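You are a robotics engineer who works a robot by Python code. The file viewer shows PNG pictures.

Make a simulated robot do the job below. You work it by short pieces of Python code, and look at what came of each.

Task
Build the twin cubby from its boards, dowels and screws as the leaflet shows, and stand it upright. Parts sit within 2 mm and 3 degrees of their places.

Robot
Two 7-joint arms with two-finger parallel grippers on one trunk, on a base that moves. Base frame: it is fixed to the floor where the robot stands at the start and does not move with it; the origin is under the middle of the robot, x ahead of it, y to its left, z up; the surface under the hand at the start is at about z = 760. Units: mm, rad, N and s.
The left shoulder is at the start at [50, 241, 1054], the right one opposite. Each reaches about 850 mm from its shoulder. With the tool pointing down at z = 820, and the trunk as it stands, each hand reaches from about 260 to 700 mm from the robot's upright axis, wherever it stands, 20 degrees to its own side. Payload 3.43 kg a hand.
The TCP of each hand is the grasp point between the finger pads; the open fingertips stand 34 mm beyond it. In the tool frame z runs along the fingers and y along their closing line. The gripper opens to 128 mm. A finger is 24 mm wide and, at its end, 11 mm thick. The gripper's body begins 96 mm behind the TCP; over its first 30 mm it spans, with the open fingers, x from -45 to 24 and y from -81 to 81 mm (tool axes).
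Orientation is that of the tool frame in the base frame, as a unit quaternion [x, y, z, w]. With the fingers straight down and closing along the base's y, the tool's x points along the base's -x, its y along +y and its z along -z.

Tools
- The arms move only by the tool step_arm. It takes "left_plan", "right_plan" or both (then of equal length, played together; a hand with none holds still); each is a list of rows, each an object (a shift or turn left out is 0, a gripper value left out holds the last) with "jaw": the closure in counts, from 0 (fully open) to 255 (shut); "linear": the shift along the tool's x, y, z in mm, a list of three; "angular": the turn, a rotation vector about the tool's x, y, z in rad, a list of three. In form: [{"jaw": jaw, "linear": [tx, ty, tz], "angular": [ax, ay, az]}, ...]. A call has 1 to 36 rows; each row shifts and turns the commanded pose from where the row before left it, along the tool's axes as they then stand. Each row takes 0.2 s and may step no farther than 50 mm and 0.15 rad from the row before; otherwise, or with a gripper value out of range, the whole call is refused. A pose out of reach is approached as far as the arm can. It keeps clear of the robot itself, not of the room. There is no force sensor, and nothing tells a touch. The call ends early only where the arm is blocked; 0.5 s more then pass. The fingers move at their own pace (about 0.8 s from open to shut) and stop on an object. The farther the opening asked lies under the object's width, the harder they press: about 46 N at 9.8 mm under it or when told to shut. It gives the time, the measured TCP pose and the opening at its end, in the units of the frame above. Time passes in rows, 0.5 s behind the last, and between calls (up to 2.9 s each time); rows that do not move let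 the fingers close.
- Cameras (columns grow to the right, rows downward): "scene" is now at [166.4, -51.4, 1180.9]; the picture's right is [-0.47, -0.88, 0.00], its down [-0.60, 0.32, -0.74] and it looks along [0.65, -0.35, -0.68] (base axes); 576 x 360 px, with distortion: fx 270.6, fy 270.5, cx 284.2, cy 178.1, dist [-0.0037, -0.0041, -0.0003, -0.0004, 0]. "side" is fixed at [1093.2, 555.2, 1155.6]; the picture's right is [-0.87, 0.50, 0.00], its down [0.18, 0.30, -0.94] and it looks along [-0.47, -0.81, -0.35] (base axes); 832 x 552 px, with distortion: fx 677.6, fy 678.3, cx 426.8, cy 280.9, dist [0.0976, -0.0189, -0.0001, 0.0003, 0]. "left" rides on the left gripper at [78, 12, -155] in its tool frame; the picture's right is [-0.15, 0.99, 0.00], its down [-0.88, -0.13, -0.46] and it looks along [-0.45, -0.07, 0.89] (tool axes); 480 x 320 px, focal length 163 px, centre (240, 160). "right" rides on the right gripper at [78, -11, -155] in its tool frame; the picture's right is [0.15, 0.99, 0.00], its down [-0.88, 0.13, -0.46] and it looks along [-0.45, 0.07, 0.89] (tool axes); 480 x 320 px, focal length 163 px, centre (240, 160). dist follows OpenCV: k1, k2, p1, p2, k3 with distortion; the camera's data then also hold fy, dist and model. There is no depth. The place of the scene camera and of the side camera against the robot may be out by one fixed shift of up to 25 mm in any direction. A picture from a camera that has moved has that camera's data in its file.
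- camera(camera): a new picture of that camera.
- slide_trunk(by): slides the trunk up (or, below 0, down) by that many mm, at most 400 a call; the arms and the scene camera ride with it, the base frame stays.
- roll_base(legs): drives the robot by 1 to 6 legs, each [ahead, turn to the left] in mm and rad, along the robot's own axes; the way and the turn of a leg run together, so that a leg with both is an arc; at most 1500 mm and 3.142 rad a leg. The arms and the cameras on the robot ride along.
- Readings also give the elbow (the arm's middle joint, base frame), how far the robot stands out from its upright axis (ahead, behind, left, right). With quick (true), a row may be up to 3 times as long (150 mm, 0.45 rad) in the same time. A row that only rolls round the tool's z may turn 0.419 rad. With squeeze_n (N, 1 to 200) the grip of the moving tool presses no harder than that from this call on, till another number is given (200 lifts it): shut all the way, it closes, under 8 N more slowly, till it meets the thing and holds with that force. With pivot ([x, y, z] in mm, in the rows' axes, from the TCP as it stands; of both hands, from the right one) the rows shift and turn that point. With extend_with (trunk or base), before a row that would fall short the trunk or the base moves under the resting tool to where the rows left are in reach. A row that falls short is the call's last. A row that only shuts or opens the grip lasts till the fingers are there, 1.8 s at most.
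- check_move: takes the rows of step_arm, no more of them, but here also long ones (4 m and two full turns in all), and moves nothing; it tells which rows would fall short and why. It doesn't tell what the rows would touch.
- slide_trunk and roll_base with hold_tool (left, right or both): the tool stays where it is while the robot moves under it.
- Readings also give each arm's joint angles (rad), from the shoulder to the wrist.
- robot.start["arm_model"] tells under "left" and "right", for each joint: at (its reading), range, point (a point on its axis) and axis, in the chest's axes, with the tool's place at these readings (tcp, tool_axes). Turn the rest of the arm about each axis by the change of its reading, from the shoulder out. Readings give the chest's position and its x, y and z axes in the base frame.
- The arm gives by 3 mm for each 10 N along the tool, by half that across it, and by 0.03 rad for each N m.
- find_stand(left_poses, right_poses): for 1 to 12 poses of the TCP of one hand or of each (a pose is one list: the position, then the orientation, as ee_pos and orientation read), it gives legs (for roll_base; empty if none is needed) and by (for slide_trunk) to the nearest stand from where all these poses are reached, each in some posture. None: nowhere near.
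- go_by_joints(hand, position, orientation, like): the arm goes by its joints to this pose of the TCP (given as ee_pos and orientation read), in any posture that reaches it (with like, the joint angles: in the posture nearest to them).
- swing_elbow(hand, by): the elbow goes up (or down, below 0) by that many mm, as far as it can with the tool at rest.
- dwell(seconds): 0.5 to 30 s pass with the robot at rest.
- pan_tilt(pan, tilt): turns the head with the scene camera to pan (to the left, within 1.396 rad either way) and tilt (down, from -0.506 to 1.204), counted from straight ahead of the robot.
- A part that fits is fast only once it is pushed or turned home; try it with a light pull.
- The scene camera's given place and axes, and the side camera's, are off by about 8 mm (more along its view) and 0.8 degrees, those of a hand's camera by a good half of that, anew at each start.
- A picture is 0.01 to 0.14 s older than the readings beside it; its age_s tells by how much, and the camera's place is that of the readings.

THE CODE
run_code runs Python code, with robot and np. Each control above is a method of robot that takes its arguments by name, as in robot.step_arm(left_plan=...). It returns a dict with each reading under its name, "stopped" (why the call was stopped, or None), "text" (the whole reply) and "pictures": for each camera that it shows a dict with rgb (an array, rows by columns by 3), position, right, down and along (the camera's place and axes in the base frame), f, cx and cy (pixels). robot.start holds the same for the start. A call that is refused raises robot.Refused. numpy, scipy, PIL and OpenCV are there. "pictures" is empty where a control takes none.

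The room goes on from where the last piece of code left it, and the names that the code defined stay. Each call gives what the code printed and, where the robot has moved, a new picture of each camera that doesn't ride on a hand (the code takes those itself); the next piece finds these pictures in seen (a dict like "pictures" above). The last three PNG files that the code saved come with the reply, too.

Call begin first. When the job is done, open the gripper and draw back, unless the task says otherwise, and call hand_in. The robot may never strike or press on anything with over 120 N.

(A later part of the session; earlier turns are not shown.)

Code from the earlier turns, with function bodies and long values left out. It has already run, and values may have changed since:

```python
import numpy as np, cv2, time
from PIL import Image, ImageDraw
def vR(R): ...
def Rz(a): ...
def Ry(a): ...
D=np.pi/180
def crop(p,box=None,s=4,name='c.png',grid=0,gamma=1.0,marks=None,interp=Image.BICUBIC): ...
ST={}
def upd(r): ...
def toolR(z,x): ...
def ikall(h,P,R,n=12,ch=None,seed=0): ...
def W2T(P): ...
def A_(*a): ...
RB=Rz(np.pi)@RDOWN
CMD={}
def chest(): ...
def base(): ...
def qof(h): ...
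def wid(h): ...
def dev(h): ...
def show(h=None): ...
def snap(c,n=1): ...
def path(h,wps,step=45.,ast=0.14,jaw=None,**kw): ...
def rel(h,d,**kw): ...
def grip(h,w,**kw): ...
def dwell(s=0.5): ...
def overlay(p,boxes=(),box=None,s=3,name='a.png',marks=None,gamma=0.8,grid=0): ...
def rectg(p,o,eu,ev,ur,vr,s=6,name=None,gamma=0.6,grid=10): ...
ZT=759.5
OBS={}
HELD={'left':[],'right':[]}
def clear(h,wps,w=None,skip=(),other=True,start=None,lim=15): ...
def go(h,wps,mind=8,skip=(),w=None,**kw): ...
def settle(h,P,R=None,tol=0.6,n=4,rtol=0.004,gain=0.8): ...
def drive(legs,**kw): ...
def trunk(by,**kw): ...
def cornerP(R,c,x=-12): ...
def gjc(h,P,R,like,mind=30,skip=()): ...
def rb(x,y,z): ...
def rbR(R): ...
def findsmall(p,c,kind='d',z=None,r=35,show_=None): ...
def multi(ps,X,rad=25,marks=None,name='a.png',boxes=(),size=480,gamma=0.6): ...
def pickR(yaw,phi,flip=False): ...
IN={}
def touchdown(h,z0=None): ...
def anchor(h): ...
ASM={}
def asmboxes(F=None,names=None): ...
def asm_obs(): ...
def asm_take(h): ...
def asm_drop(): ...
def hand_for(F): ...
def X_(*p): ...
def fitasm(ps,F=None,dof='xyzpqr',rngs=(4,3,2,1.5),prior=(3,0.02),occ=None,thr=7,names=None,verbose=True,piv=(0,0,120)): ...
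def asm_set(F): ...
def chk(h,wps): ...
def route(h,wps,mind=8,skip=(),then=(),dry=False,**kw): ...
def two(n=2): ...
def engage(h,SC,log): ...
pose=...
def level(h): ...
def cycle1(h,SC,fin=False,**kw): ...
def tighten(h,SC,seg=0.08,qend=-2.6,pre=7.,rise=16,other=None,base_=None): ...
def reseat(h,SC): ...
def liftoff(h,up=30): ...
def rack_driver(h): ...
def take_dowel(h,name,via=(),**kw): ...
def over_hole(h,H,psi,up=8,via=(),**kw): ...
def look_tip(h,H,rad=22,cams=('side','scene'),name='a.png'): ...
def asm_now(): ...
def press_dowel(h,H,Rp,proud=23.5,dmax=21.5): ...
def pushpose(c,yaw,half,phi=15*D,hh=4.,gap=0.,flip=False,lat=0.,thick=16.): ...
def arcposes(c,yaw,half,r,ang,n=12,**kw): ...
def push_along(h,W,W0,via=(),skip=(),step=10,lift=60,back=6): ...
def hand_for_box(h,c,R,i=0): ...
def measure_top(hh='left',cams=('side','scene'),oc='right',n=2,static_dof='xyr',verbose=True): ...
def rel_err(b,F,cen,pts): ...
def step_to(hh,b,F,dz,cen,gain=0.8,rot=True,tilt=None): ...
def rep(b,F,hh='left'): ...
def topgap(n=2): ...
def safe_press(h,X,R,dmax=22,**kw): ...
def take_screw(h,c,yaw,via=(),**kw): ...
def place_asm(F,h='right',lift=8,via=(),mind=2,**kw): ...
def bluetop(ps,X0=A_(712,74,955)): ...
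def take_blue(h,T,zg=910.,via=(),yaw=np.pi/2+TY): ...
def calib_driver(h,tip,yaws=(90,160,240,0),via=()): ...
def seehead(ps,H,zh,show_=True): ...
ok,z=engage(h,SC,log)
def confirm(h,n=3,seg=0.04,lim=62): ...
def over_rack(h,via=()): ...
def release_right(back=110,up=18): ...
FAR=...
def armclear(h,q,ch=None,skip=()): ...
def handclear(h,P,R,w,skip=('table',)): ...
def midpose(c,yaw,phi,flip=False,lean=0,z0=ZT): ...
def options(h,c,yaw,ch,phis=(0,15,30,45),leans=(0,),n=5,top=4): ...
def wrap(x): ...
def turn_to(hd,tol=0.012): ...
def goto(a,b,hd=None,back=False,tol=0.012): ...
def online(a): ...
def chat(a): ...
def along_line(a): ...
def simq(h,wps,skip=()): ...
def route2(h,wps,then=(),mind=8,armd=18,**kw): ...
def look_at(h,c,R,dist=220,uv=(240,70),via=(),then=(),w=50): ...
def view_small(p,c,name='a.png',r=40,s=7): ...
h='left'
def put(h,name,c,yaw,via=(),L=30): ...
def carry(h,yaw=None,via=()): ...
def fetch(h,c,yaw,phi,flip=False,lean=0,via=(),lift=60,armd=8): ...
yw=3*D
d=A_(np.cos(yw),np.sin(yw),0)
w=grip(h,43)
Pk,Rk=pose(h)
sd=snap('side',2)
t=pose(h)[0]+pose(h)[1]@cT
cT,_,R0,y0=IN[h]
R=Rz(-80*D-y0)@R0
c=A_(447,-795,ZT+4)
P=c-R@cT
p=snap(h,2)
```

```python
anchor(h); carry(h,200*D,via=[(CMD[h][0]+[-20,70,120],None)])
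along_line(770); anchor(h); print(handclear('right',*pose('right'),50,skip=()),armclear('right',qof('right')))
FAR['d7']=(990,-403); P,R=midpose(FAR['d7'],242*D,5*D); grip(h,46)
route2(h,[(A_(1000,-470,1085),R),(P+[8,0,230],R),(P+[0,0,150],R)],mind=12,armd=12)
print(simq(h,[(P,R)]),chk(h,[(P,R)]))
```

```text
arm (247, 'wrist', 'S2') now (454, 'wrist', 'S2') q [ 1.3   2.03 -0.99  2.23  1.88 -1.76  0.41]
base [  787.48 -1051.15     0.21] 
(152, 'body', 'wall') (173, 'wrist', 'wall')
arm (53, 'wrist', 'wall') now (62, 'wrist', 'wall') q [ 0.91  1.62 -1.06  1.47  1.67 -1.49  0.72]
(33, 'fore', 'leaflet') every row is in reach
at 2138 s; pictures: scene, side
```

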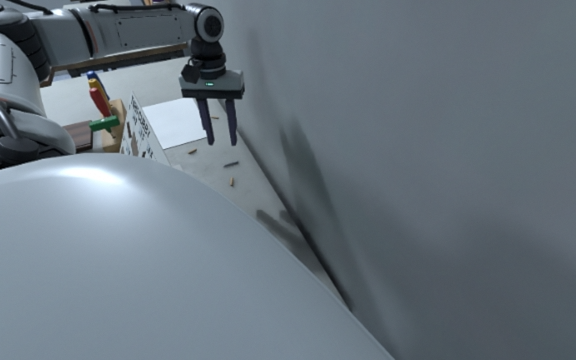

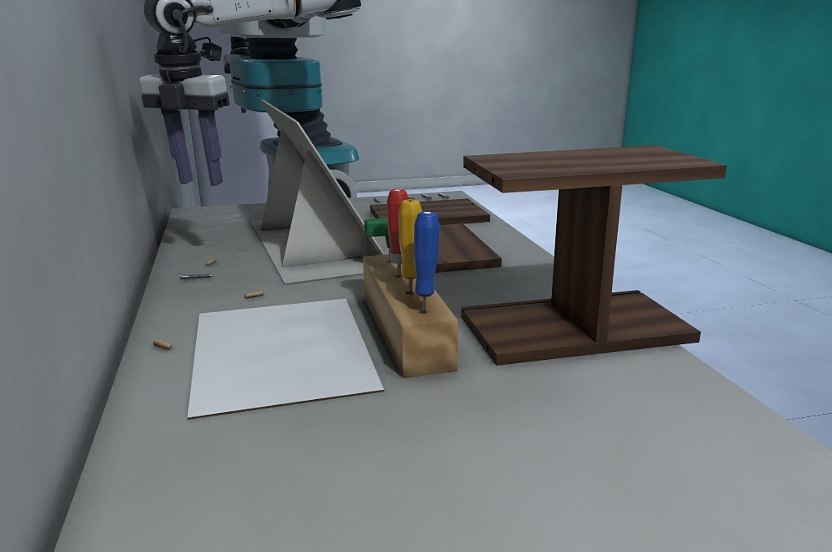

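```python
route2(h,[(P+[0,0,70],R)],mind=12,armd=12)
p=snap(h,3); sh=[]; c,ang,L,w=findsmall(p,FAR['d7'],'d',r=25,show_=sh); print(c,ang/D,L,w)
Image.fromarray(np.hstack([view_small(p,FAR[k],None) for k in('d7','s3')])).save('a.png')
assert np.hypot(*(c[:2]-FAR['d7']))<10 and 26<L<35 and abs(ang/D-62)<15
fetch(h,c,ang+np.pi,5*D)
P,R=CMD[h]
route2(h,[(A_(P[0]+8,P[1],950),R),(A_(P[0]+8,P[1]-50,1085),R),(rb(300,470,1085),R)],mind=10,armd=8)
along_line(200); anchor(h); print(wid(h))
put(h,'d7',(573,-795),280*D,via=[(A_(500,-700,1000),None)])
p=snap(h,2); view_small(p,(573,-795),name='b.png',r=60,s=4)
```

```text
arm (61, 'wrist', 'wall') now (59, 'wrist', 'wall') q [ 0.8   1.54 -1.14  1.39  1.67 -1.3   0.69]
[ 989.9  -401.73  763.5 ] 68.7204432673248 30.642378012458074 8.697715373526679
arm (32, 'fore', 'leaflet') now (63, 'wrist', 'wall') q [ 0.77  1.53 -1.16  1.38  1.69 -1.23  0.8 ]
picked 6.1 6.1
(64, 'wrist', 'wall')
arm (55, 'wrist', 'wall') now (72, 'wrist', 'wall') q [ 1.06  1.7  -0.74  1.91  1.83 -1.88  1.27]
base [  187.37 -1188.97     0.22] 
6.1
arm (161, 'wrist', 's6') now (212, 'wrist', 's6') q [ 0.83  0.92 -0.98  1.65  1.22 -1.52  2.12]
at 2164 s; pictures: scene, side, a.png, b.png
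```

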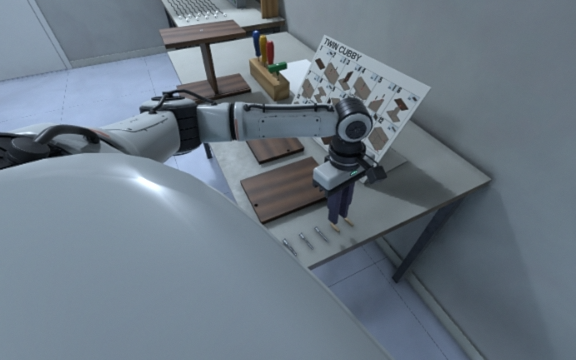

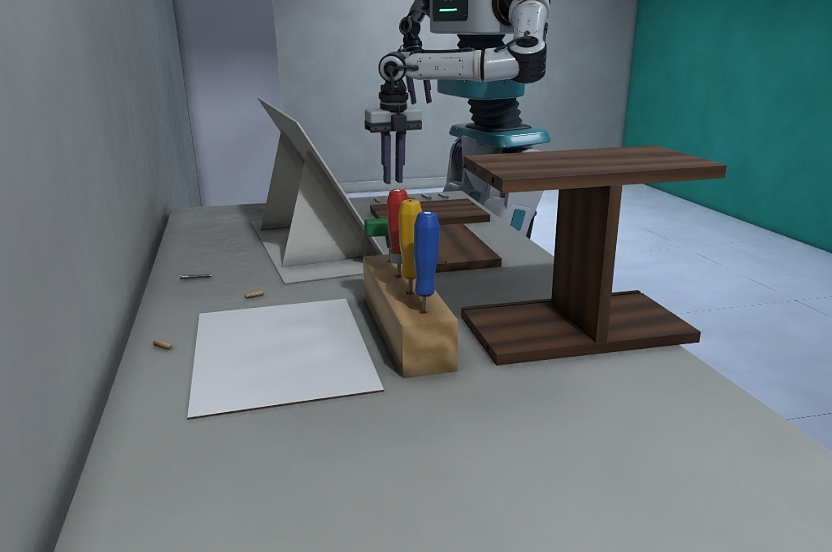

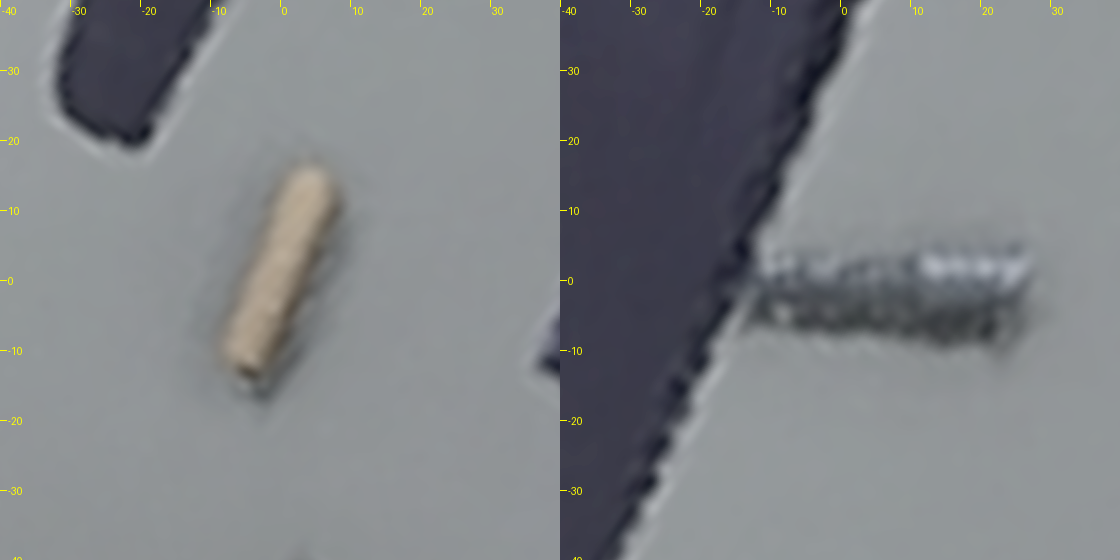

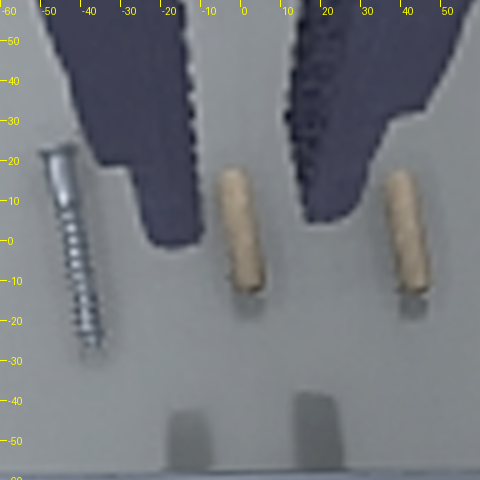

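```python
anchor(h); carry(h,200*D,via=[(CMD[h][0]+[-60,90,120],None)])
along_line(770); anchor(h)
FAR['s3']=(1012,-327); P,R=midpose(FAR['s3'],179*D,3*D); grip(h,46)
route2(h,[(A_(1005,-450,1085),R),(P+[4,0,230],R),(P+[0,0,70],R)],then=[(P,R)],mind=12,armd=12)
p=snap(h,3); view_small(p,FAR['s3'],s=9); print(base())
```

```text
arm (229, 'wrist', 'S2') now (448, 'upper', 'table') q [ 1.06  2.1  -0.87  2.22  1.93 -1.62  0.34]
base [  762.98 -1056.03     0.23] 
arm (15, 'fore', 'leaflet') now (33, 'wrist', 'wall') q [ 0.84  1.23 -0.88  0.93  1.36 -1.48 -0.6 ]
[  763.49 -1055.99     0.23]
at 2176 s; pictures: scene, side, a.png
```

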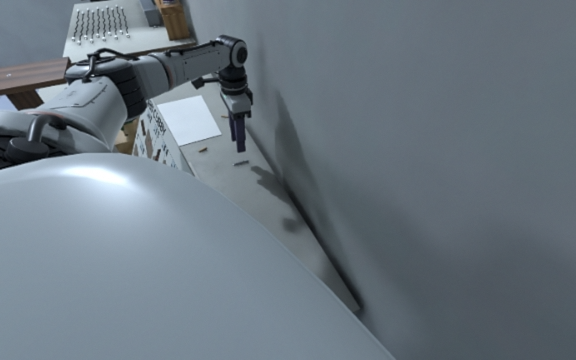

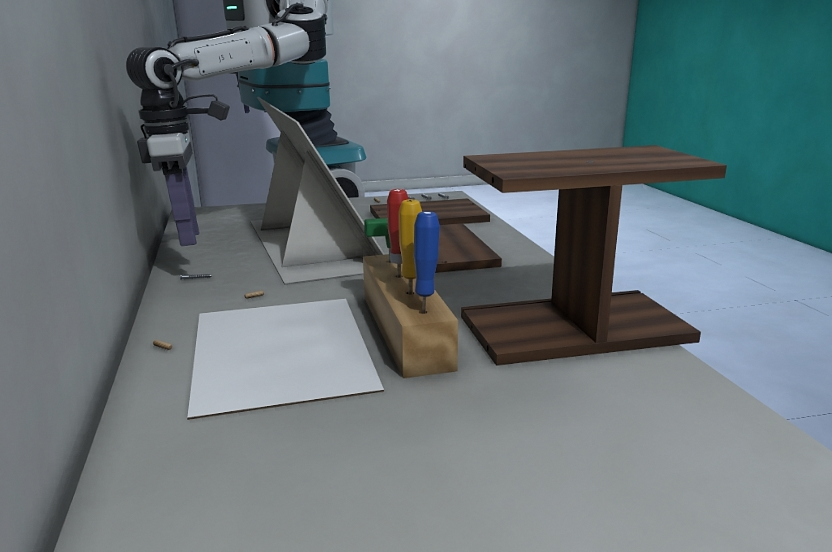

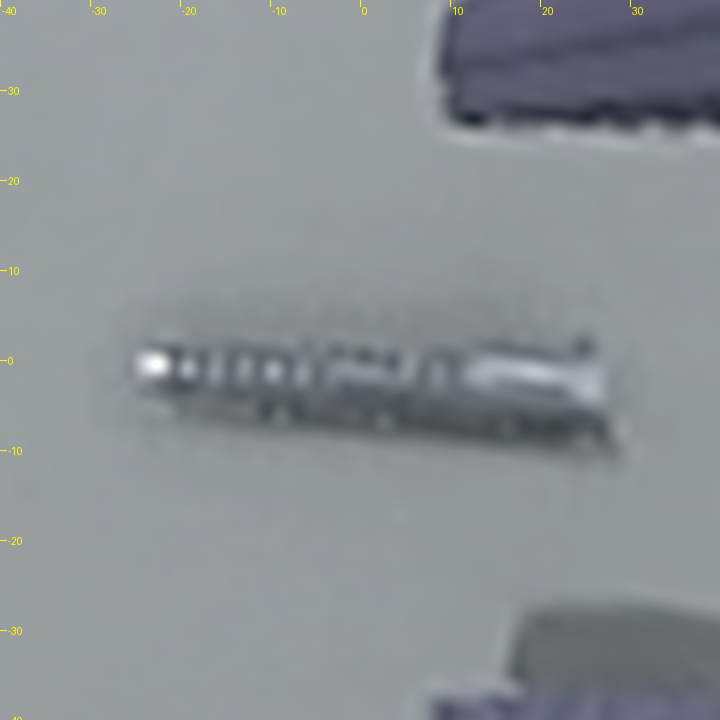

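```python
def elbow(h,by):
    r=upd(robot.swing_elbow(hand=h,by=float(by))); anchor(h); print('elbow',W2T(ST[h+'_elbow']).round(0),qof(h).round(2),r['stopped'] or '')
elbow(h,60); c=(1014,-328.8); P,R=midpose(c,178.3*D,2*D)
print(simq(h,[(P,R)]))
grip(h,22); go(h,[(P+[0,0,25],R)],mind=6); print(armclear(h,qof(h)),W2T(ST[h+'_elbow']).round(0)); anchor(h)
assert simq(h,[(P,R)])[0]>12
settle(h,P+[0,0,12],R,tol=1.0,n=3); touchdown(h); print(armclear(h,qof(h))); w=grip(h,0); Pk,Rk=pose(h)
cT=Rk.T@(A_(*c,ZT+4)-Pk); cT[1]=0; IN[h]=(cT,None,R,178.3*D); rel(h,(0,0,60),step=15); anchor(h); print(w,wid(h)); assert 3<wid(h)<9
P,R=CMD[h]
route2(h,[(A_(P[0],P[1]-10,950),R),(A_(P[0]-8,P[1]-110,1085),R),(rb(300,470,1085),R)],mind=10,armd=8)
along_line(170); anchor(h); print(wid(h))
put(h,'s3',(405,-795),280*D,via=[(A_(440,-700,1000),None)],L=50)
p=snap(h,2); view_small(p,(425,-795),name='b.png',r=60,s=4)
```

```text
elbow [ 803. -503. 1198.] [ 1.49  1.26 -1.92  0.94  1.78 -1.26 -0.6 ] 
(38, 'wrist', 'wall')
(38, 'wrist', 'wall') [ 819. -504. 1182.]
(43, 'wrist', 'wall')
5.4 5.4
arm (41, 'wrist', 'wall') now (108, 'wrist', 'wall') q [ 1.93  1.68 -1.52  2.02  1.73 -1.99  0.12]
base [  178.36 -1199.59     0.24] 
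5.4
arm (161, 'wrist', 's4') now (215, 'wrist', 's4') q [ 1.33  1.4  -1.83  2.19  1.26 -1.17  2.36]
at 2205 s; pictures: scene, side, b.png
```

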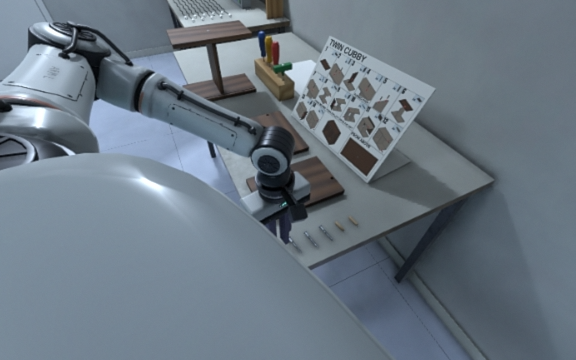

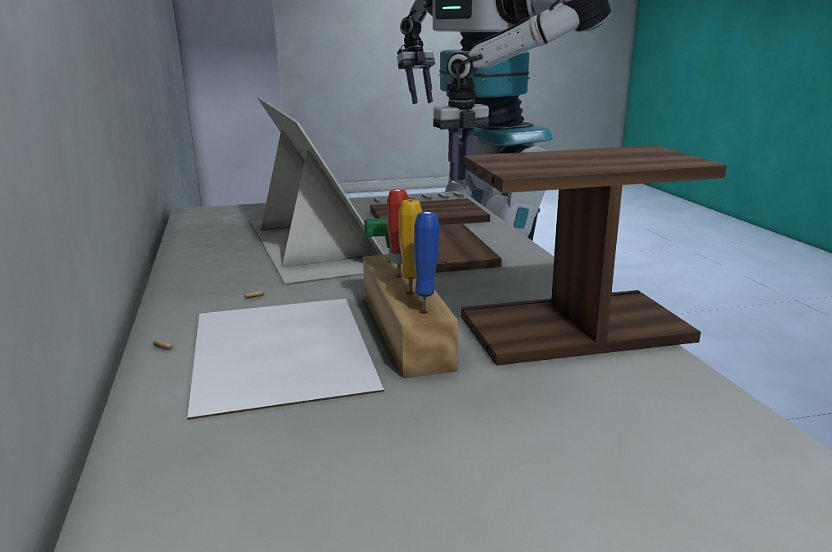

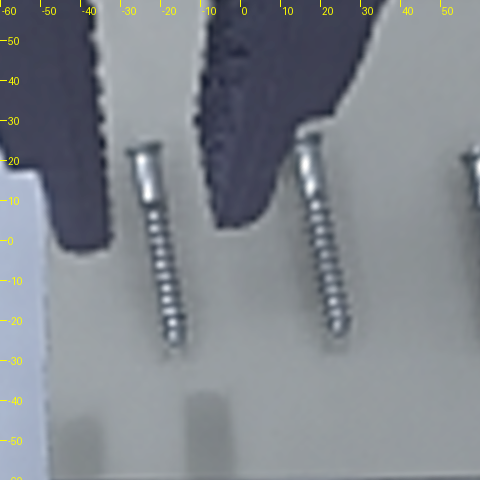

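```python
anchor(h); carry(h,200*D,via=[(CMD[h][0]+[0,120,120],None)])
along_line(-100); robot.pan_tilt(pan=0.0,tilt=0.75)
goto(-85,25,0.,back=True); dwell(); show()
ps=two(2); F=fitasm(ps,dof='xyr'); asm_set(F); print(F[0],vR(F[1])/D)
for hh,R in(('right',toolR([0,1,0],[0,0,-1])),('right',toolR([0,1,0],[1,0,0])),('right',toolR([1,0,0],[0,-1,0])),('left',toolR([1,0,0],[0,1,0])),('left',toolR([0,-1,0],[1,0,0]))):
    c0,Rc=chest(); print(hh,R[:,2],R[:,0])
    for q,e,m,el in ikall(hh,A_(480,20,895),R,n=10,ch=(c0-[0,0,130],Rc))[:3]: print('  ',q.round(2),round(m,2),el.round(0))
```

```text
arm (228, 'wrist', 'S2') now (455, 'wrist', 'S2') q [ 1.64  1.96 -1.25  2.24  1.79 -1.88  0.44]
base [  -93.19 -1260.17     0.24] 
base [  -95.31 -1264.01    -1.58] 
base [-74.77  16.72  -1.59] 
base [-76.77  21.14   0.02] 
base [-76.86  18.2   -0.  ] 
left p [ 150.4  484.6 1084.7] x [-0.99 -0.11 -0.  ] z [ 0.  0. -1.] w 20.3 q [ 1.63  1.96 -1.25  2.24  1.78 -1.87  0.43] elb [-130.  552. 1230.] dev [-0.5  0.3 -0.1] [0. 0. 0.]mrad
right p [ -74.7 -458.6  934.2] x [-0.   -0.94 -0.34] z [ 0.    0.34 -0.94] w 50.0 q [ 0.67  2.51 -1.87  2.14 -0.8   0.8   0.55] elb [-184. -419. 1410.] dev [2.6 0.7 1. ] [-3. -1.  3.]mrad
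t 2230.2 base [-76.86  18.2   -0.  ] chestz 1227.0 stopped None
fitasm n [488, 275] med 0.17 inl 0.98 dx [-0.3 -0.5 -0. ]
[477.25  25.96 759.66] [ 0.07 -0.03 -0.48]
right [0. 1. 0.] [ 0.  0. -1.]
   [ 0.89  0.41 -0.92  1.05 -0.67  1.12  1.51] 0.82 [ 204. -332.  923.]
   [ 1.32  0.49 -1.83  1.05  0.26  1.04  1.06] 0.74 [ 243. -351. 1022.]
   [ 0.69  0.12 -0.24  1.05  1.8  -1.42 -1.43] 0.53 [ 183. -255.  872.]
right [0. 1. 0.] [1. 0. 0.]
   [ 1.    0.47 -1.18  1.05 -0.4   1.06 -0.18] 0.88 [ 215. -347.  951.]
   [ 1.33  0.49 -1.85  1.05  0.28  1.04 -0.52] 0.72 [ 244. -351. 1024.]
   [ 0.76  0.28 -0.56  1.05 -1.02  1.26  0.07] 0.68 [ 191. -298.  891.]
right [1. 0. 0.] [ 0. -1.  0.]
   [ 0.53  0.16 -1.14  1.77 -0.91 -1.24 -0.27] 0.57 [ 136. -254.  835.]
   [ 0.9   0.25 -1.53  1.77 -0.67 -1.51 -0.  ] 0.5 [ 210. -279.  907.]
   [ 0.21 -0.07 -0.78  1.77  2.02  0.89  2.63] 0.34 [  49. -187.  798.]
left [1. 0. 0.] [0. 1. 0.]
   [ 0.95  0.25 -1.58  1.78 -0.63 -1.54  0.04] 0.47 [219. 319. 918.]
   [ 0.31  0.03 -0.9   1.78 -1.05 -1.02 -0.43] 0.43 [ 79. 255. 806.]
   [ 0.21 -0.06 -0.78  1.78  2.02  0.89  2.62] 0.34 [ 48. 227. 798.]
left [ 0. -1.  0.] [1. 0. 0.]
   [ 1.33  0.49 -1.85  1.05  0.28  1.04 -0.52] 0.72 [ 244.  390. 1024.]
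   [ 0.76  0.28 -0.56  1.05 -1.02  1.26  0.07] 0.69 [191. 337. 891.]
   [ 1.51  0.41 -2.24  1.05 -2.46 -1.13  2.44] 0.32 [ 260.  370. 1066.]
at 2230 s; pictures: scene, side
```

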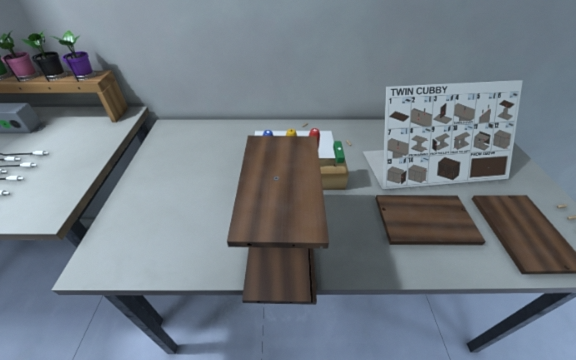

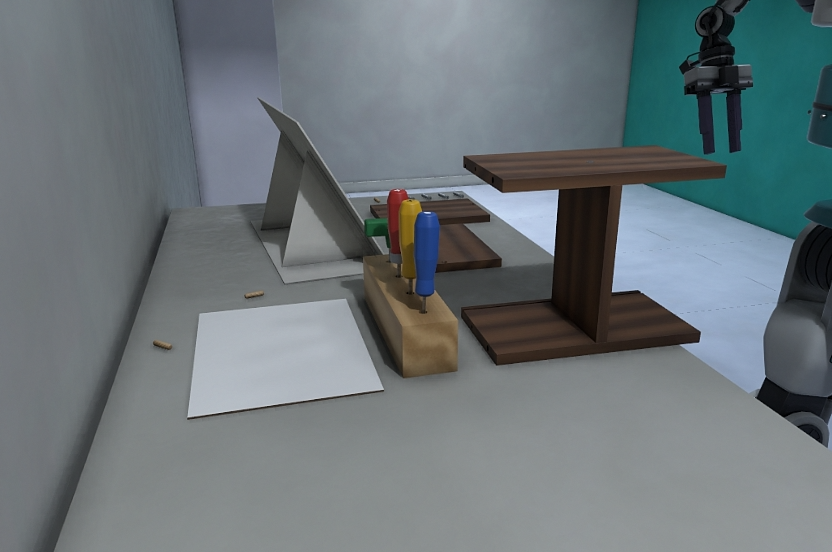

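```python
trunk(-130); h='right'; anchor(h); anchor('left')
Rh=F[1]@toolR([0,1,0],[0,0,-1]); Ph=X_(0,-14,121)
route(h,[(A_(150,-420,930),None),(A_(330,-260,930),Rh),(Ph+[0,-100,18],Rh)],then=[(Ph,Rh)],mind=10); anchor(h); show(h)
def grab_div(h,Ph,Rh,up=10):
    z=Rh[:,2]
    go(h,[(Ph-z*70+[0,0,up],Rh)],mind=6,step=20); settle(h,Ph-z*70+[0,0,up],Rh,tol=1.2,n=2); anchor(h)
    go(h,[(Ph-z*3+[0,0,up*0.15],Rh)],mind=5,step=20); settle(h,Ph,Rh,tol=0.8); anchor(h)
    w=grip(h,0); print('w',w); assert 14<w<17; ASM['rest']=True; asm_take(h); anchor(h)
grab_div(h,Ph,Rh)
Rup=Ry(-np.pi/2)   # left ends (+x) up
def Fc(c,R): return (np.array(c,float)-R@A_(0,0,120),R)
W=[hand_for(Fc((477,26,885),F[1])),hand_for(Fc((455,26,965),np.eye(3)))]+[hand_for(Fc((455,26,965),Ry(-t*D))) for t in(30,60,90)]+[hand_for(Fc((475,26,925),Rup))]+[hand_for(Fc((485,26,925),Rz(-t*D)@Rup)) for t in(30,60,90)]
print(chk(h,W),clear(h,W,lim=15,skip=('table',)),clear(h,W[1:],lim=15,start=W[1]))
```

```text
chest z 1097.7 
right p [478.1 -86.8 895.8] x [ 0.  0. -1.] z [0.01 1.   0.  ] w 50.0 q [ 0.87  0.58 -0.84  1.01 -0.61  1.32  1.48] elb [ 183. -380.  934.] dev [0. 0. 0.] [0. 0. 0.]mrad
w 15.6
every row is in reach {} {}
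at 2244 s; pictures: scene, side
```

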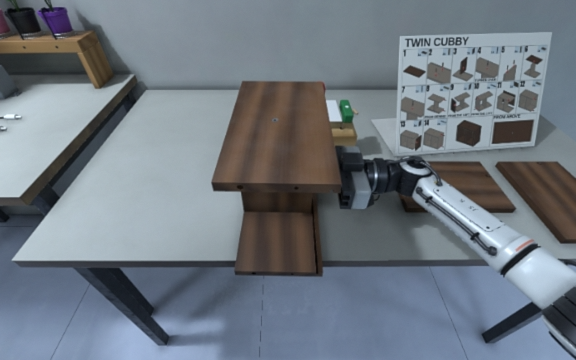

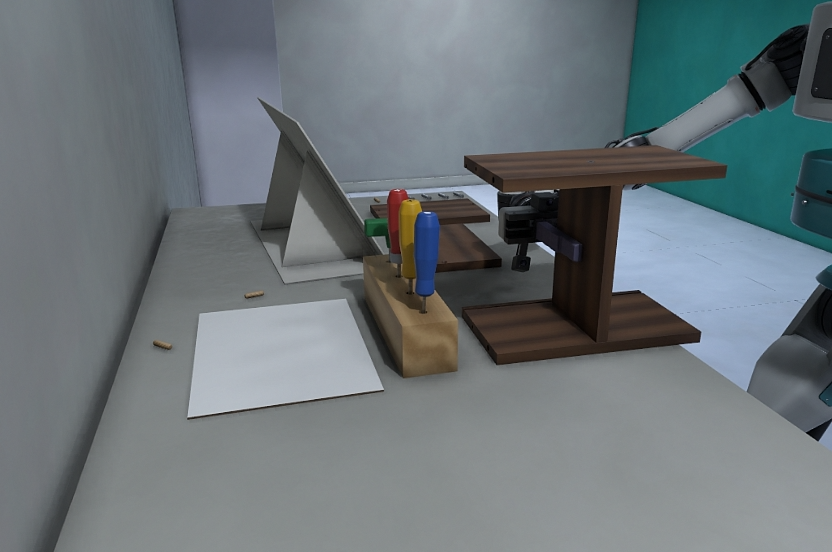

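```python
ASM['rest']=False
path(h,W[:1],step=4); path(h,W[1:2],step=15); print(wid(h),dev(h))
path(h,W[2:],step=15,ast=0.08); anchor(h); show(h)
ps=two(1); F0=asm_now(); F=fitasm(ps,prior=(3,0.03)); asm_set(F); print(F[0]-F0[0],vR(F[1]@F0[1].T)/D)
overlay(ps[0],asmboxes(F),box=(400,60,832,420),s=2)
```

```text
15.6 (array([-2.02,  0.77, -1.16]), array([-0.01,  0.  ,  0.  ]))
right p [472.9  19.3 924.3] x [ 0.51 -0.86  0.  ] z [0.86 0.51 0.01] w 15.6 q [ 0.1  -0.02 -0.4   1.99 -2.86  0.52  1.35] elb [  23. -208.  790.] dev [0. 0. 0.] [0. 0. 0.]mrad
["right hand out of reach, approached as far as the arm can: row 3 (row 3: the arm would meet the robot's body; short by 2.0 mm and 0.07 rad)"]
Traceback (most recent call last):
  File "code186", line 3, in <module>
    path(h,W[2:],step=15,ast=0.08); anchor(h); show(h)
    ~~~~^^^^^^^^^^^^^^^^^^^^^^^^^^
Stop: None ["right hand out of reach, approached as far as the arm can: row 3 (row 3: the arm would meet the robot's body; short by 2.0 mm and 0.07 rad)"]
at 2256 s; pictures: scene, side
```

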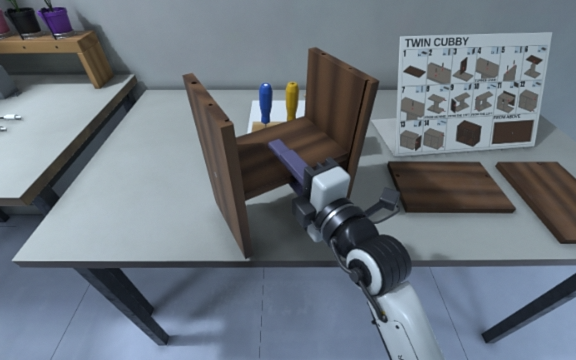

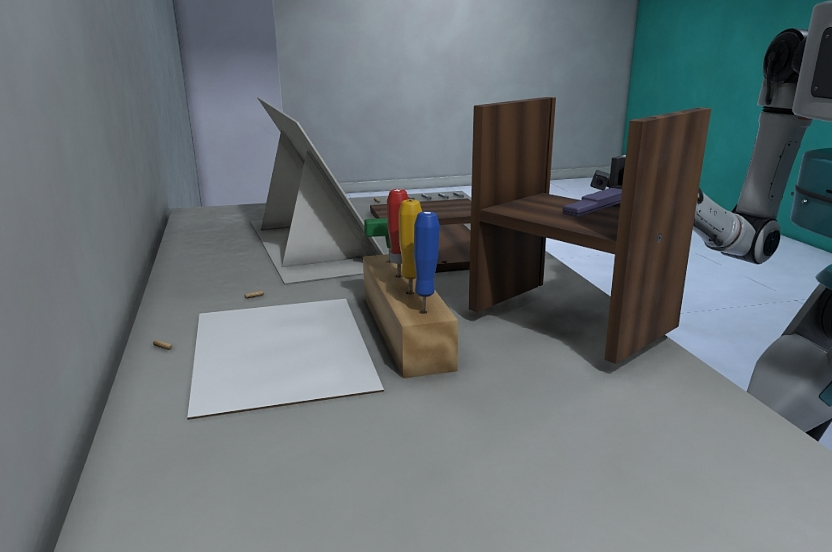

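```python
elbow(h,90); show(h)
W2=[hand_for(Fc((490,15,925),Rz(-t*D)@Rup)) for t in(75,90)]
print(chk(h,W2))
```

```text
elbow [  23. -208.  790.] [ 0.1  -0.02 -0.4   1.99 -2.86  0.52  1.35] 
right p [472.9  19.3 924.3] x [ 0.51 -0.86  0.  ] z [0.86 0.51 0.01] w 15.6 q [ 0.1  -0.02 -0.4   1.99 -2.86  0.52  1.35] elb [  23. -208.  790.] dev [0. 0. 0.] [0. 0. 0.]mrad
right hand would fall short: row 1, 2, 3, 4 (row 1: the arm would meet the robot's body; short by 4.0 mm and 0.14 rad; another posture of the arm reaches the last pose; with extend_with the robot looks for a place from which the rows are in reach)
at 2257 s; pictures: scene, side
```

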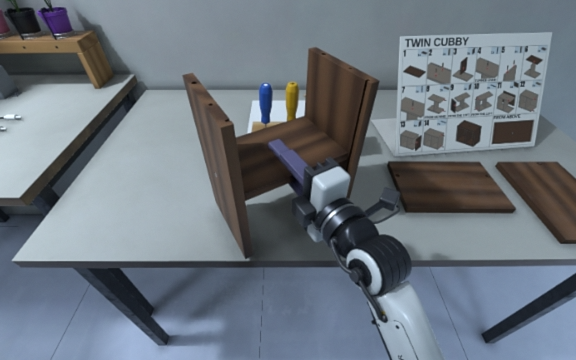

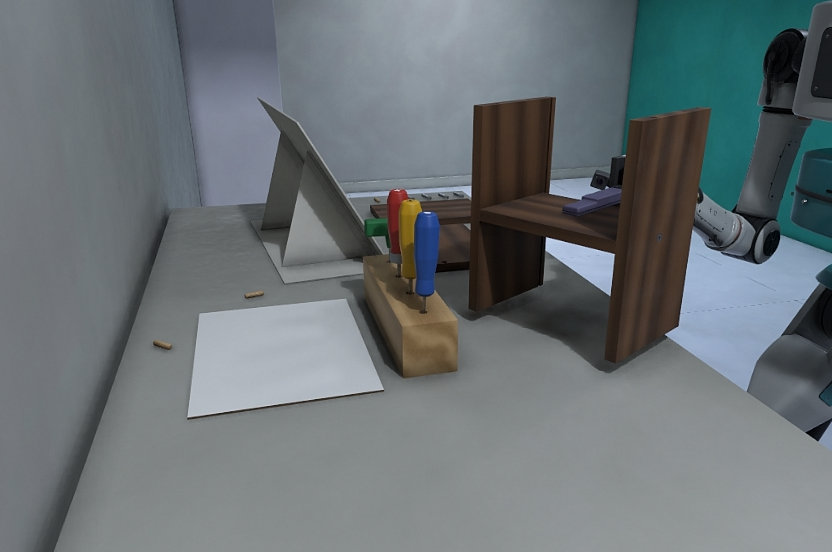

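```python
ps=two(1); F0=asm_now(); F=fitasm(ps,prior=(3,0.03)); asm_set(F); print(F[0]-F0[0],vR(F[1]@F0[1].T)/D)
def yaw_on_ends(R): return np.arctan2(R[1,1],R[0,1])-np.pi/2
yw=yaw_on_ends(F[1]); print(yw/D)
ps=place_asm(Fc((503,20,ZT+144),Rz(yw+1*D)@Rup),lift=10,step=10)
ASM['hand']=None; HELD[h]=[]; asm_obs(); grip(h,50); anchor(h); z=CMD[h][1][:,2]
W2=[(CMD[h][0]-z*110,None)]; print(chk(h,[(W2[0][0],CMD[h][1])])); show(h)
```

```text
fitasm n [435, 370] med 0.15 inl 0.97 dx [ 0.4  1.2 -2.4  0.1 -0.4  0.2]
[ 0.56  1.28 -2.34] [ 0.08 -0.22  0.09]
-59.33756052017578
right p [473.7  18.5 927.3] x [ 0.51 -0.86  0.  ] z [0.86 0.51 0.01] w 15.6 q [ 0.11 -0.02 -0.4   1.99 -2.86  0.53  1.35] elb [  22. -208.  790.] dev [0. 0. 0.] [0. 0. 0.]mrad
["right hand out of reach, approached as far as the arm can: row 3 (row 3: the arm would meet the robot's body; short by 4.0 mm and 0.0 rad)"]
Traceback (most recent call last):
  File "code188", line 4, in <module>
    ps=place_asm(Fc((503,20,ZT+144),Rz(yw+1*D)@Rup),lift=10,step=10)
  File "code151", line 3, in place_asm
    rel(h,(0,0,lift),step=4); go(h,list(via)+[(P+[0,0,lift],R)],mind=mind,**kw); settle(h,P+[0,0,5],R,tol=1.0,n=2)
    ~~~^^^^^^^^^^^^^^^^^^^^^
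Stop: None ["right hand out of reach, approached as far as the arm can: row 3 (row 3: the arm would meet the robot's body; short by 4.0 mm and 0.0 rad)"]
at 2258 s; pictures: scene, side
```

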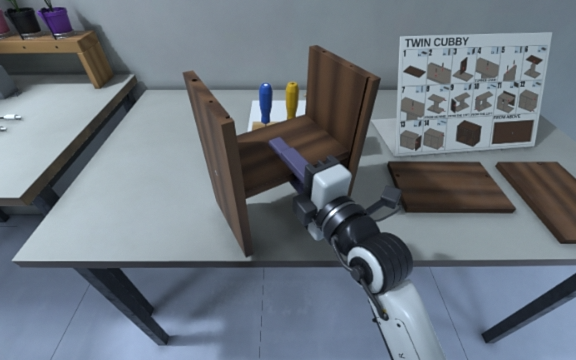

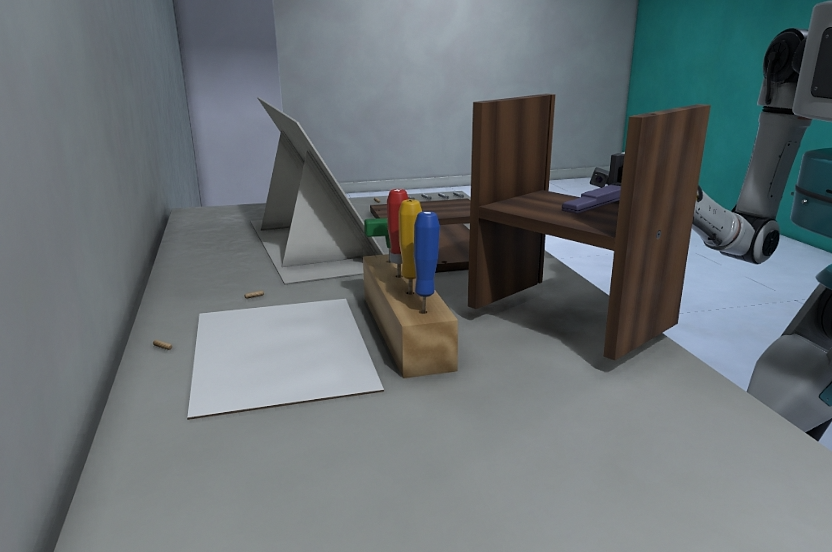

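```python
ASM['rest']=False; anchor(h)
go(h,[hand_for(Fc((500,15,922),Rz(-45*D)@Rup))],mind=3,step=10,ast=0.06); show(h)
ps=place_asm(Fc((503,15,ZT+144),Rz(-45*D)@Rup),lift=8,step=10)
ASM['hand']=None; HELD[h]=[]; asm_obs(); grip(h,50); anchor(h); z=CMD[h][1][:,2]
W2=[(CMD[h][0]-z*115,CMD[h][1])]; t=chk(h,W2); print(t)
if 'every' in t: go(h,W2,mind=4,step=20)
show(h)
```

```text
right p [490.4   7.1 924.3] x [ 0.7  -0.71  0.  ] z [ 0.71  0.7  -0.  ] w 15.6 q [ 0.32  0.31 -0.48  1.87 -2.24  0.46  1.16] elb [  83. -305.  817.] dev [-0.2  1.2  0.6] [ -3.  -1. -12.]mrad
fitasm n [465, 336] med 0.12 inl 0.96 dx [-1.  -0.8 -0.   0.1 -0.1 -0. ]
F [586.8 -70.7 903.5] [ 0.08 -0.06 -0.01] dev [-1.6 -1.3  1.1]
every row is in reach
right p [413.2 -76.5 901.4] x [ 0.71 -0.7  -0.  ] z [0.7  0.71 0.  ] w 49.8 q [ 0.08  0.73 -0.46  2.11 -1.94  0.21  1.08] elb [   7. -424.  862.] dev [ 2.2 -1.1 -1.7] [-0.  0. -0.]mrad
at 2268 s; pictures: scene, side
```

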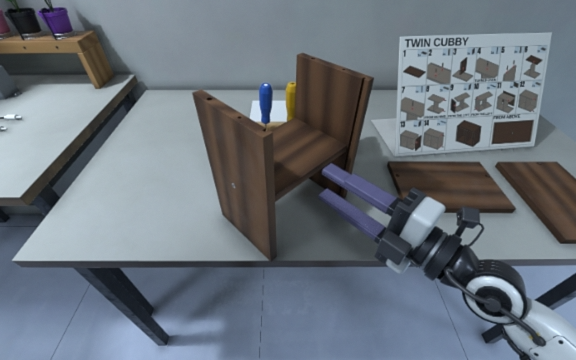

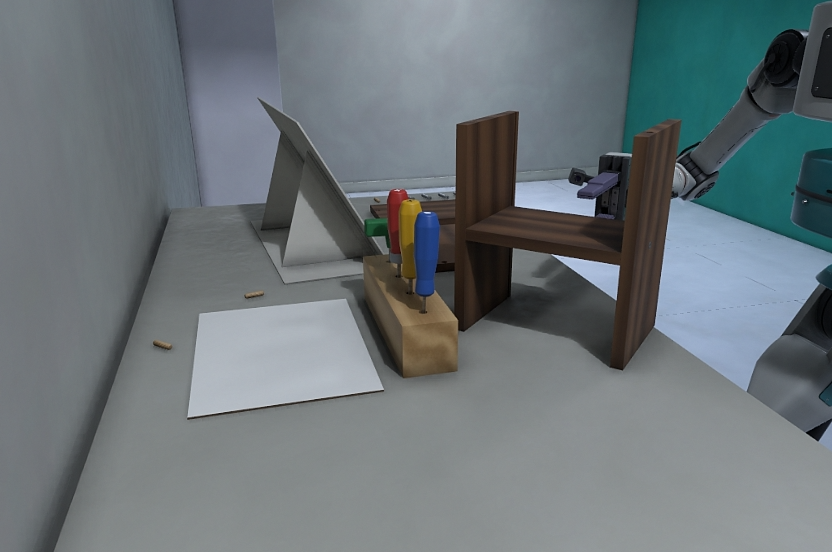

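```python
route(h,[(A_(330,-200,900),None),(A_(220,-330,900),toolR([0,1,0],[1,0,0]))],mind=15); anchor(h); show(h)
anchor('left'); route('left',[(A_(300,400,1000),None)],mind=15)
trunk(125); drive([[185,0]]); robot.pan_tilt(pan=0,tilt=0.85); dwell(); anchor('left'); anchor('right')
ps=two(2); F=fitasm(ps,dof='xyr'); asm_set(F); yw=yaw_on_ends(F[1]); print(F[0],yw/D)
h='left'; grip(h,50)
Pg=X_(144-40,0,232); Cc=X_(0,0,120); show()
for s in(1,-1):
    Rg=toolR([0,0,-1],F[1][:,1]*s)
    W=[(Cc+Rz(t)@(Pg-Cc),Rz(t)@Rg) for t in np.linspace(0,-np.pi-yw,7)]
    print(s,route(h,[(Pg+[0,0,95],Rg)],then=W,dry=True) is not None)
```

```text
right p [ 220.5 -333.   898.7] x [1.   0.01 0.  ] z [-0.01  1.   -0.  ] w 49.8 q [-0.82  1.86 -0.16  1.52 -2.86 -1.67  2.17] elb [  48. -521. 1140.] dev [0. 0. 0.] [0. 0. 0.]mrad
chest z 1219.7 
base [107.61  16.28  -0.  ] 
fitasm n [478, 362] med 0.09 inl 0.98 dx [-0.2 -0.2  0. ]
[586.67 -70.85 903.47] -45.00154379054325
left p [ 489.2  401.1 1127.1] x [-0.99 -0.11 -0.  ] z [ 0.  0. -1.] w 50.0 q [ 1.63  1.3  -1.17  1.92  1.75 -2.    0.78] elb [ 265.  553. 1234.] dev [-0.1  0.2  1.2] [-0. -0. -0.]mrad
right p [ 409.  -332.7 1024.3] x [1.   0.01 0.  ] z [-0.01  1.   -0.  ] w 49.8 q [-0.81  1.86 -0.17  1.52 -2.86 -1.67  2.18] elb [ 235. -520. 1264.] dev [0. 0. 0.] [0. 0. 0.]mrad
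t 2279.4 base [111.74  16.02  -0.  ] chestz 1220.8 stopped None
1 False
-1 True
at 2279 s; pictures: scene, side
```

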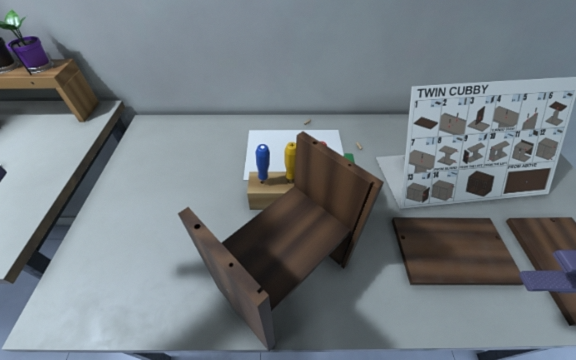

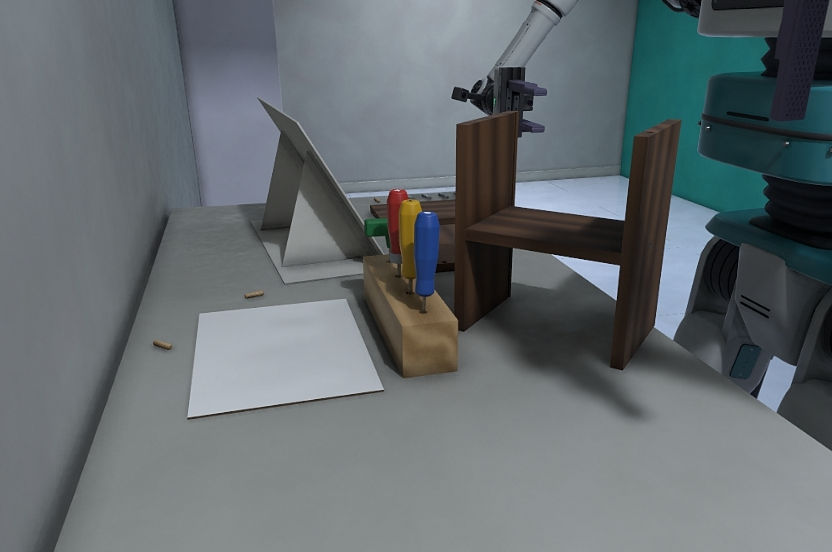

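```python
Rg=toolR([0,0,-1],-F[1][:,1])
W=[(Cc+Rz(t)@(Pg-Cc),Rz(t)@Rg) for t in np.linspace(0,-np.pi-yw,10)]
route(h,[(Pg+[0,0,95],Rg)],then=W); settle(h,Pg+[0,0,92],Rg,tol=1.0,n=3); anchor(h)
go(h,[(Pg,Rg)],mind=5,step=20); settle(h,Pg,Rg,tol=1.0,n=2); anchor(h)
print('w',grip(h,0)); ASM['rest']=False; asm_take(h); anchor(h); off=CMD[h][0]-Pg
rel(h,(0,0,4),step=2); print(dev(h))
sh=A_(-6,8,0)
WW=[(P+off+[0,0,4]+sh*i/9,R) for i,(P,R) in enumerate(W)]
go(h,WW[1:5],mind=6,skip=('table',),step=8,ast=0.06); print(dev(h),wid(h))
ps=two(1); Fm=fitasm(ps,prior=(3,0.03)); print(Fm[0]-asm_now()[0],vR(Fm[1]@asm_now()[1].T)/D)
```

```text
w 15.7
(array([-0.3 ,  0.33, -4.3 ]), array([ 0., -0., -0.]))
(array([-1.33,  2.14, -2.5 ]), array([0.01, 0.  , 0.01])) 15.7
fitasm n [348, 330] med 0.12 inl 0.97 dx [ 0.1 -0.8 -0.6  0.1  0.2  0.1]
[ 0.23 -0.86 -0.59] [0.04 0.11 0.06]
at 2291 s; pictures: scene, side
```

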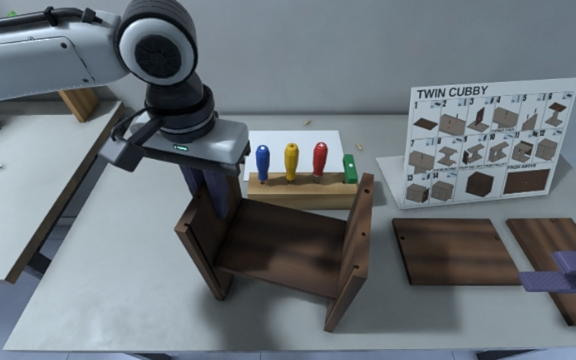

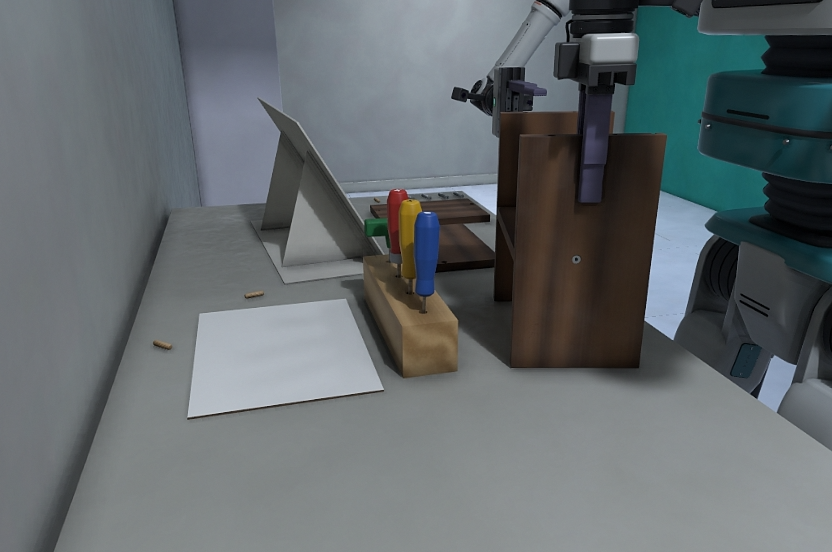

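```python
go(h,WW[5:],mind=6,skip=('table',),step=8,ast=0.06); print(dev(h),wid(h))
rel(h,(0,0,-3)); asm_drop(); grip(h,50); anchor(h); rel(h,(0,0,100),step=20); anchor(h)
ps=two(2); Rn=Rz(yaw_on_ends(ASM['F'][1]))@Rup; c=X_(0,0,120)
F=fitasm(ps,F=Fc((c[0],c[1],ZT+144),Rn),dof='xyr'); asm_set(F); print(X_(0,0,120),yaw_on_ends(F[1])/D)
MK=[X_(144,y,z) for y in(45.5,-25) for z in(8,232)]
Image.fromarray(np.hstack([rectg(ps[1],X_(144,0,z),F[1][:,2],F[1][:,1],(-20,20),(-90,90),s=5,gamma=0.7) for z in(8,232)])).save('a.png')
```

```text
(array([-0.38,  2.9 ,  0.1 ]), array([ 0.  , -0.01,  0.  ])) 15.7
fitasm n [451, 417] med 0.13 inl 0.99 dx [0.9 0.1 0.1]
[498.71  23.85 903.5 ] -179.48891357486113
at 2299 s; pictures: scene, side, a.png
```

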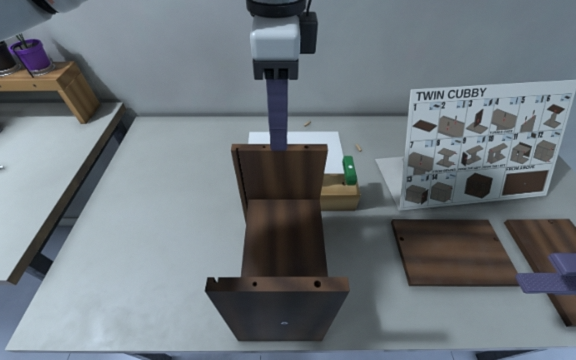

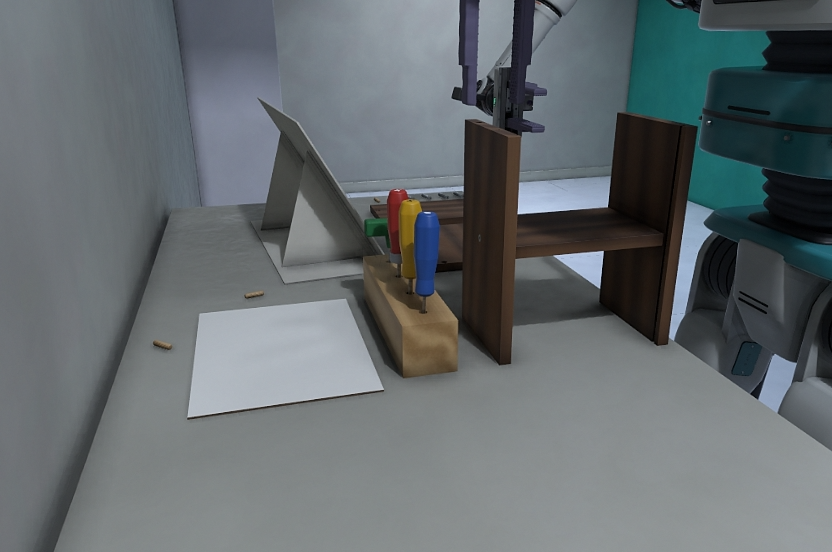

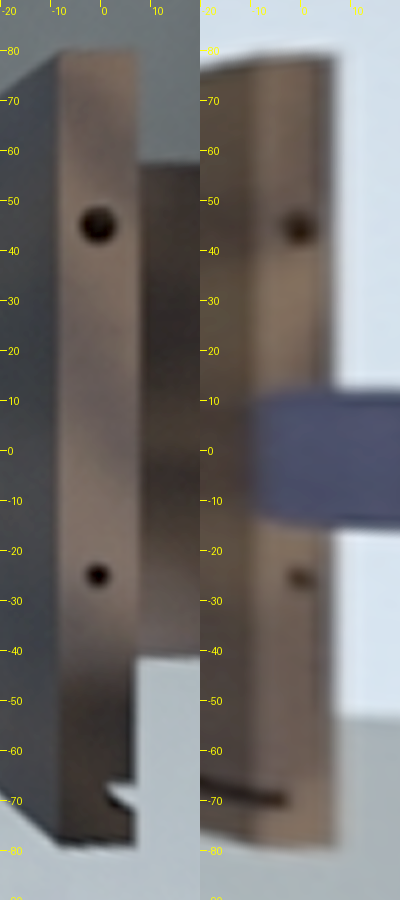

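```python
anchor('left'); route('left',[(A_(560,200,1120),None),(rb(200,450,1120),Rz(150*D)@RB)],mind=15); anchor('left')
anchor('right'); go('right',[(rb(200,-420,1000),None)],mind=20)
gjc('right',rb(130,-480,930),rbR(pickR(90*D,20*D,flip=True)),[0.61,2.35,-1.62,2.05,-0.77,0.85,0.76],mind=40); anchor('right')
drive([[170-base()[0],0]]); turn_to(-np.pi/2); drive([[base()[1]-125,0]]); turn_to(-np.pi/2)
robot.pan_tilt(pan=1.3,tilt=0.75); dwell(); show()
for k,y in(('d5',-45),('d6',11)):
    for bb in(125,-75):
        print(k,bb); options('left',FAR[k],y,(A_(170,bb,1220),Rz(-np.pi/2)),phis=(0,15,30,45),top=2)
```

```text
right p [ 242.6 -463.4  930.6] x [ 0.   -0.94 -0.34] z [-0.    0.34 -0.94] w 49.8 q [ 0.47  2.27 -1.44  2.09 -0.76  0.78  0.9 ] elb [  79. -475. 1396.] dev [1.  0.6 0.6] [-5. -0.  2.]mrad
base [166.53  17.67   0.  ] 
base [166.16  18.61  -0.77] stopped in leg 1: the robot was blocked (the scanner: something stands in the base's way); the commanded pose is now the measured one
base [170.06  18.07  -0.79] stopped in leg 1: the robot was blocked; the commanded pose is now the measured one
base [90.03 99.89 -0.78] 
base [88.76 97.44 -1.6 ] 
base [86.92 97.32 -1.57] 
left p [ 537.3 -106.9 1120.3] x [0.5  0.86 0.  ] z [ 0.  0. -1.] w 49.6 q [ 1.7   1.96 -1.15  2.29  1.91 -2.01 -0.13] elb [ 626.  148. 1225.] dev [ 0.1 -0.1 -0.1] [ 1. -2. -0.]mrad
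right p [-390.3  -34.1  930.2] x [-0.94 -0.   -0.34] z [ 0.34  0.   -0.94] w 49.8 q [ 0.47  2.27 -1.44  2.09 -0.76  0.78  0.9 ] elb [-402.  127. 1394.] dev [ 0.1 -0.1  0.1] [-2. -0. -0.]mrad
t 2324.7 base [86.92 97.32 -1.57] chestz 1229.8 stopped None
d5 125
   94 -45 30 True 0 0.71 (24, 'tip-', 'BACK') (89, 'wrist', 'wall') [-0.09, 1.54, -1.24, 0.74, 0.33, 0.45, 2.03]
   94 -45 30 True 0 0.56 (24, 'tip-', 'BACK') (89, 'wrist', 'wall') [0.61, 1.54, -2.0, 0.74, 0.43, 0.46, 1.98]
d5 -75
   92 -45 30 True 0 0.47 (24, 'tip-', 'BACK') (69, 'upper', 'asm_top') [-0.52, 1.36, -1.73, 0.51, 1.45, 0.94, 1.52]
   91 -45 45 True 0 0.57 (21, 'tip-', 'BACK') (55, 'upper', 'asm_top') [-0.58, 1.3, -1.67, 0.62, 1.88, 1.03, 1.14]
d6 125
d6 -75
   96 191 15 True 0 0.43 (33, 'tip-', 'BACK') (47, 'fore', 'leaflet') [-0.25, 1.18, 0.41, 0.47, -1.73, 1.52, 0.55]
   93 191 15 False 0 0.38 (33, 'tip+', 'BACK') (40, 'fore', 'leaflet') [-0.11, 1.1, 0.73, 0.47, 0.97, -1.62, 0.51]
at 2325 s; pictures: scene, side
```

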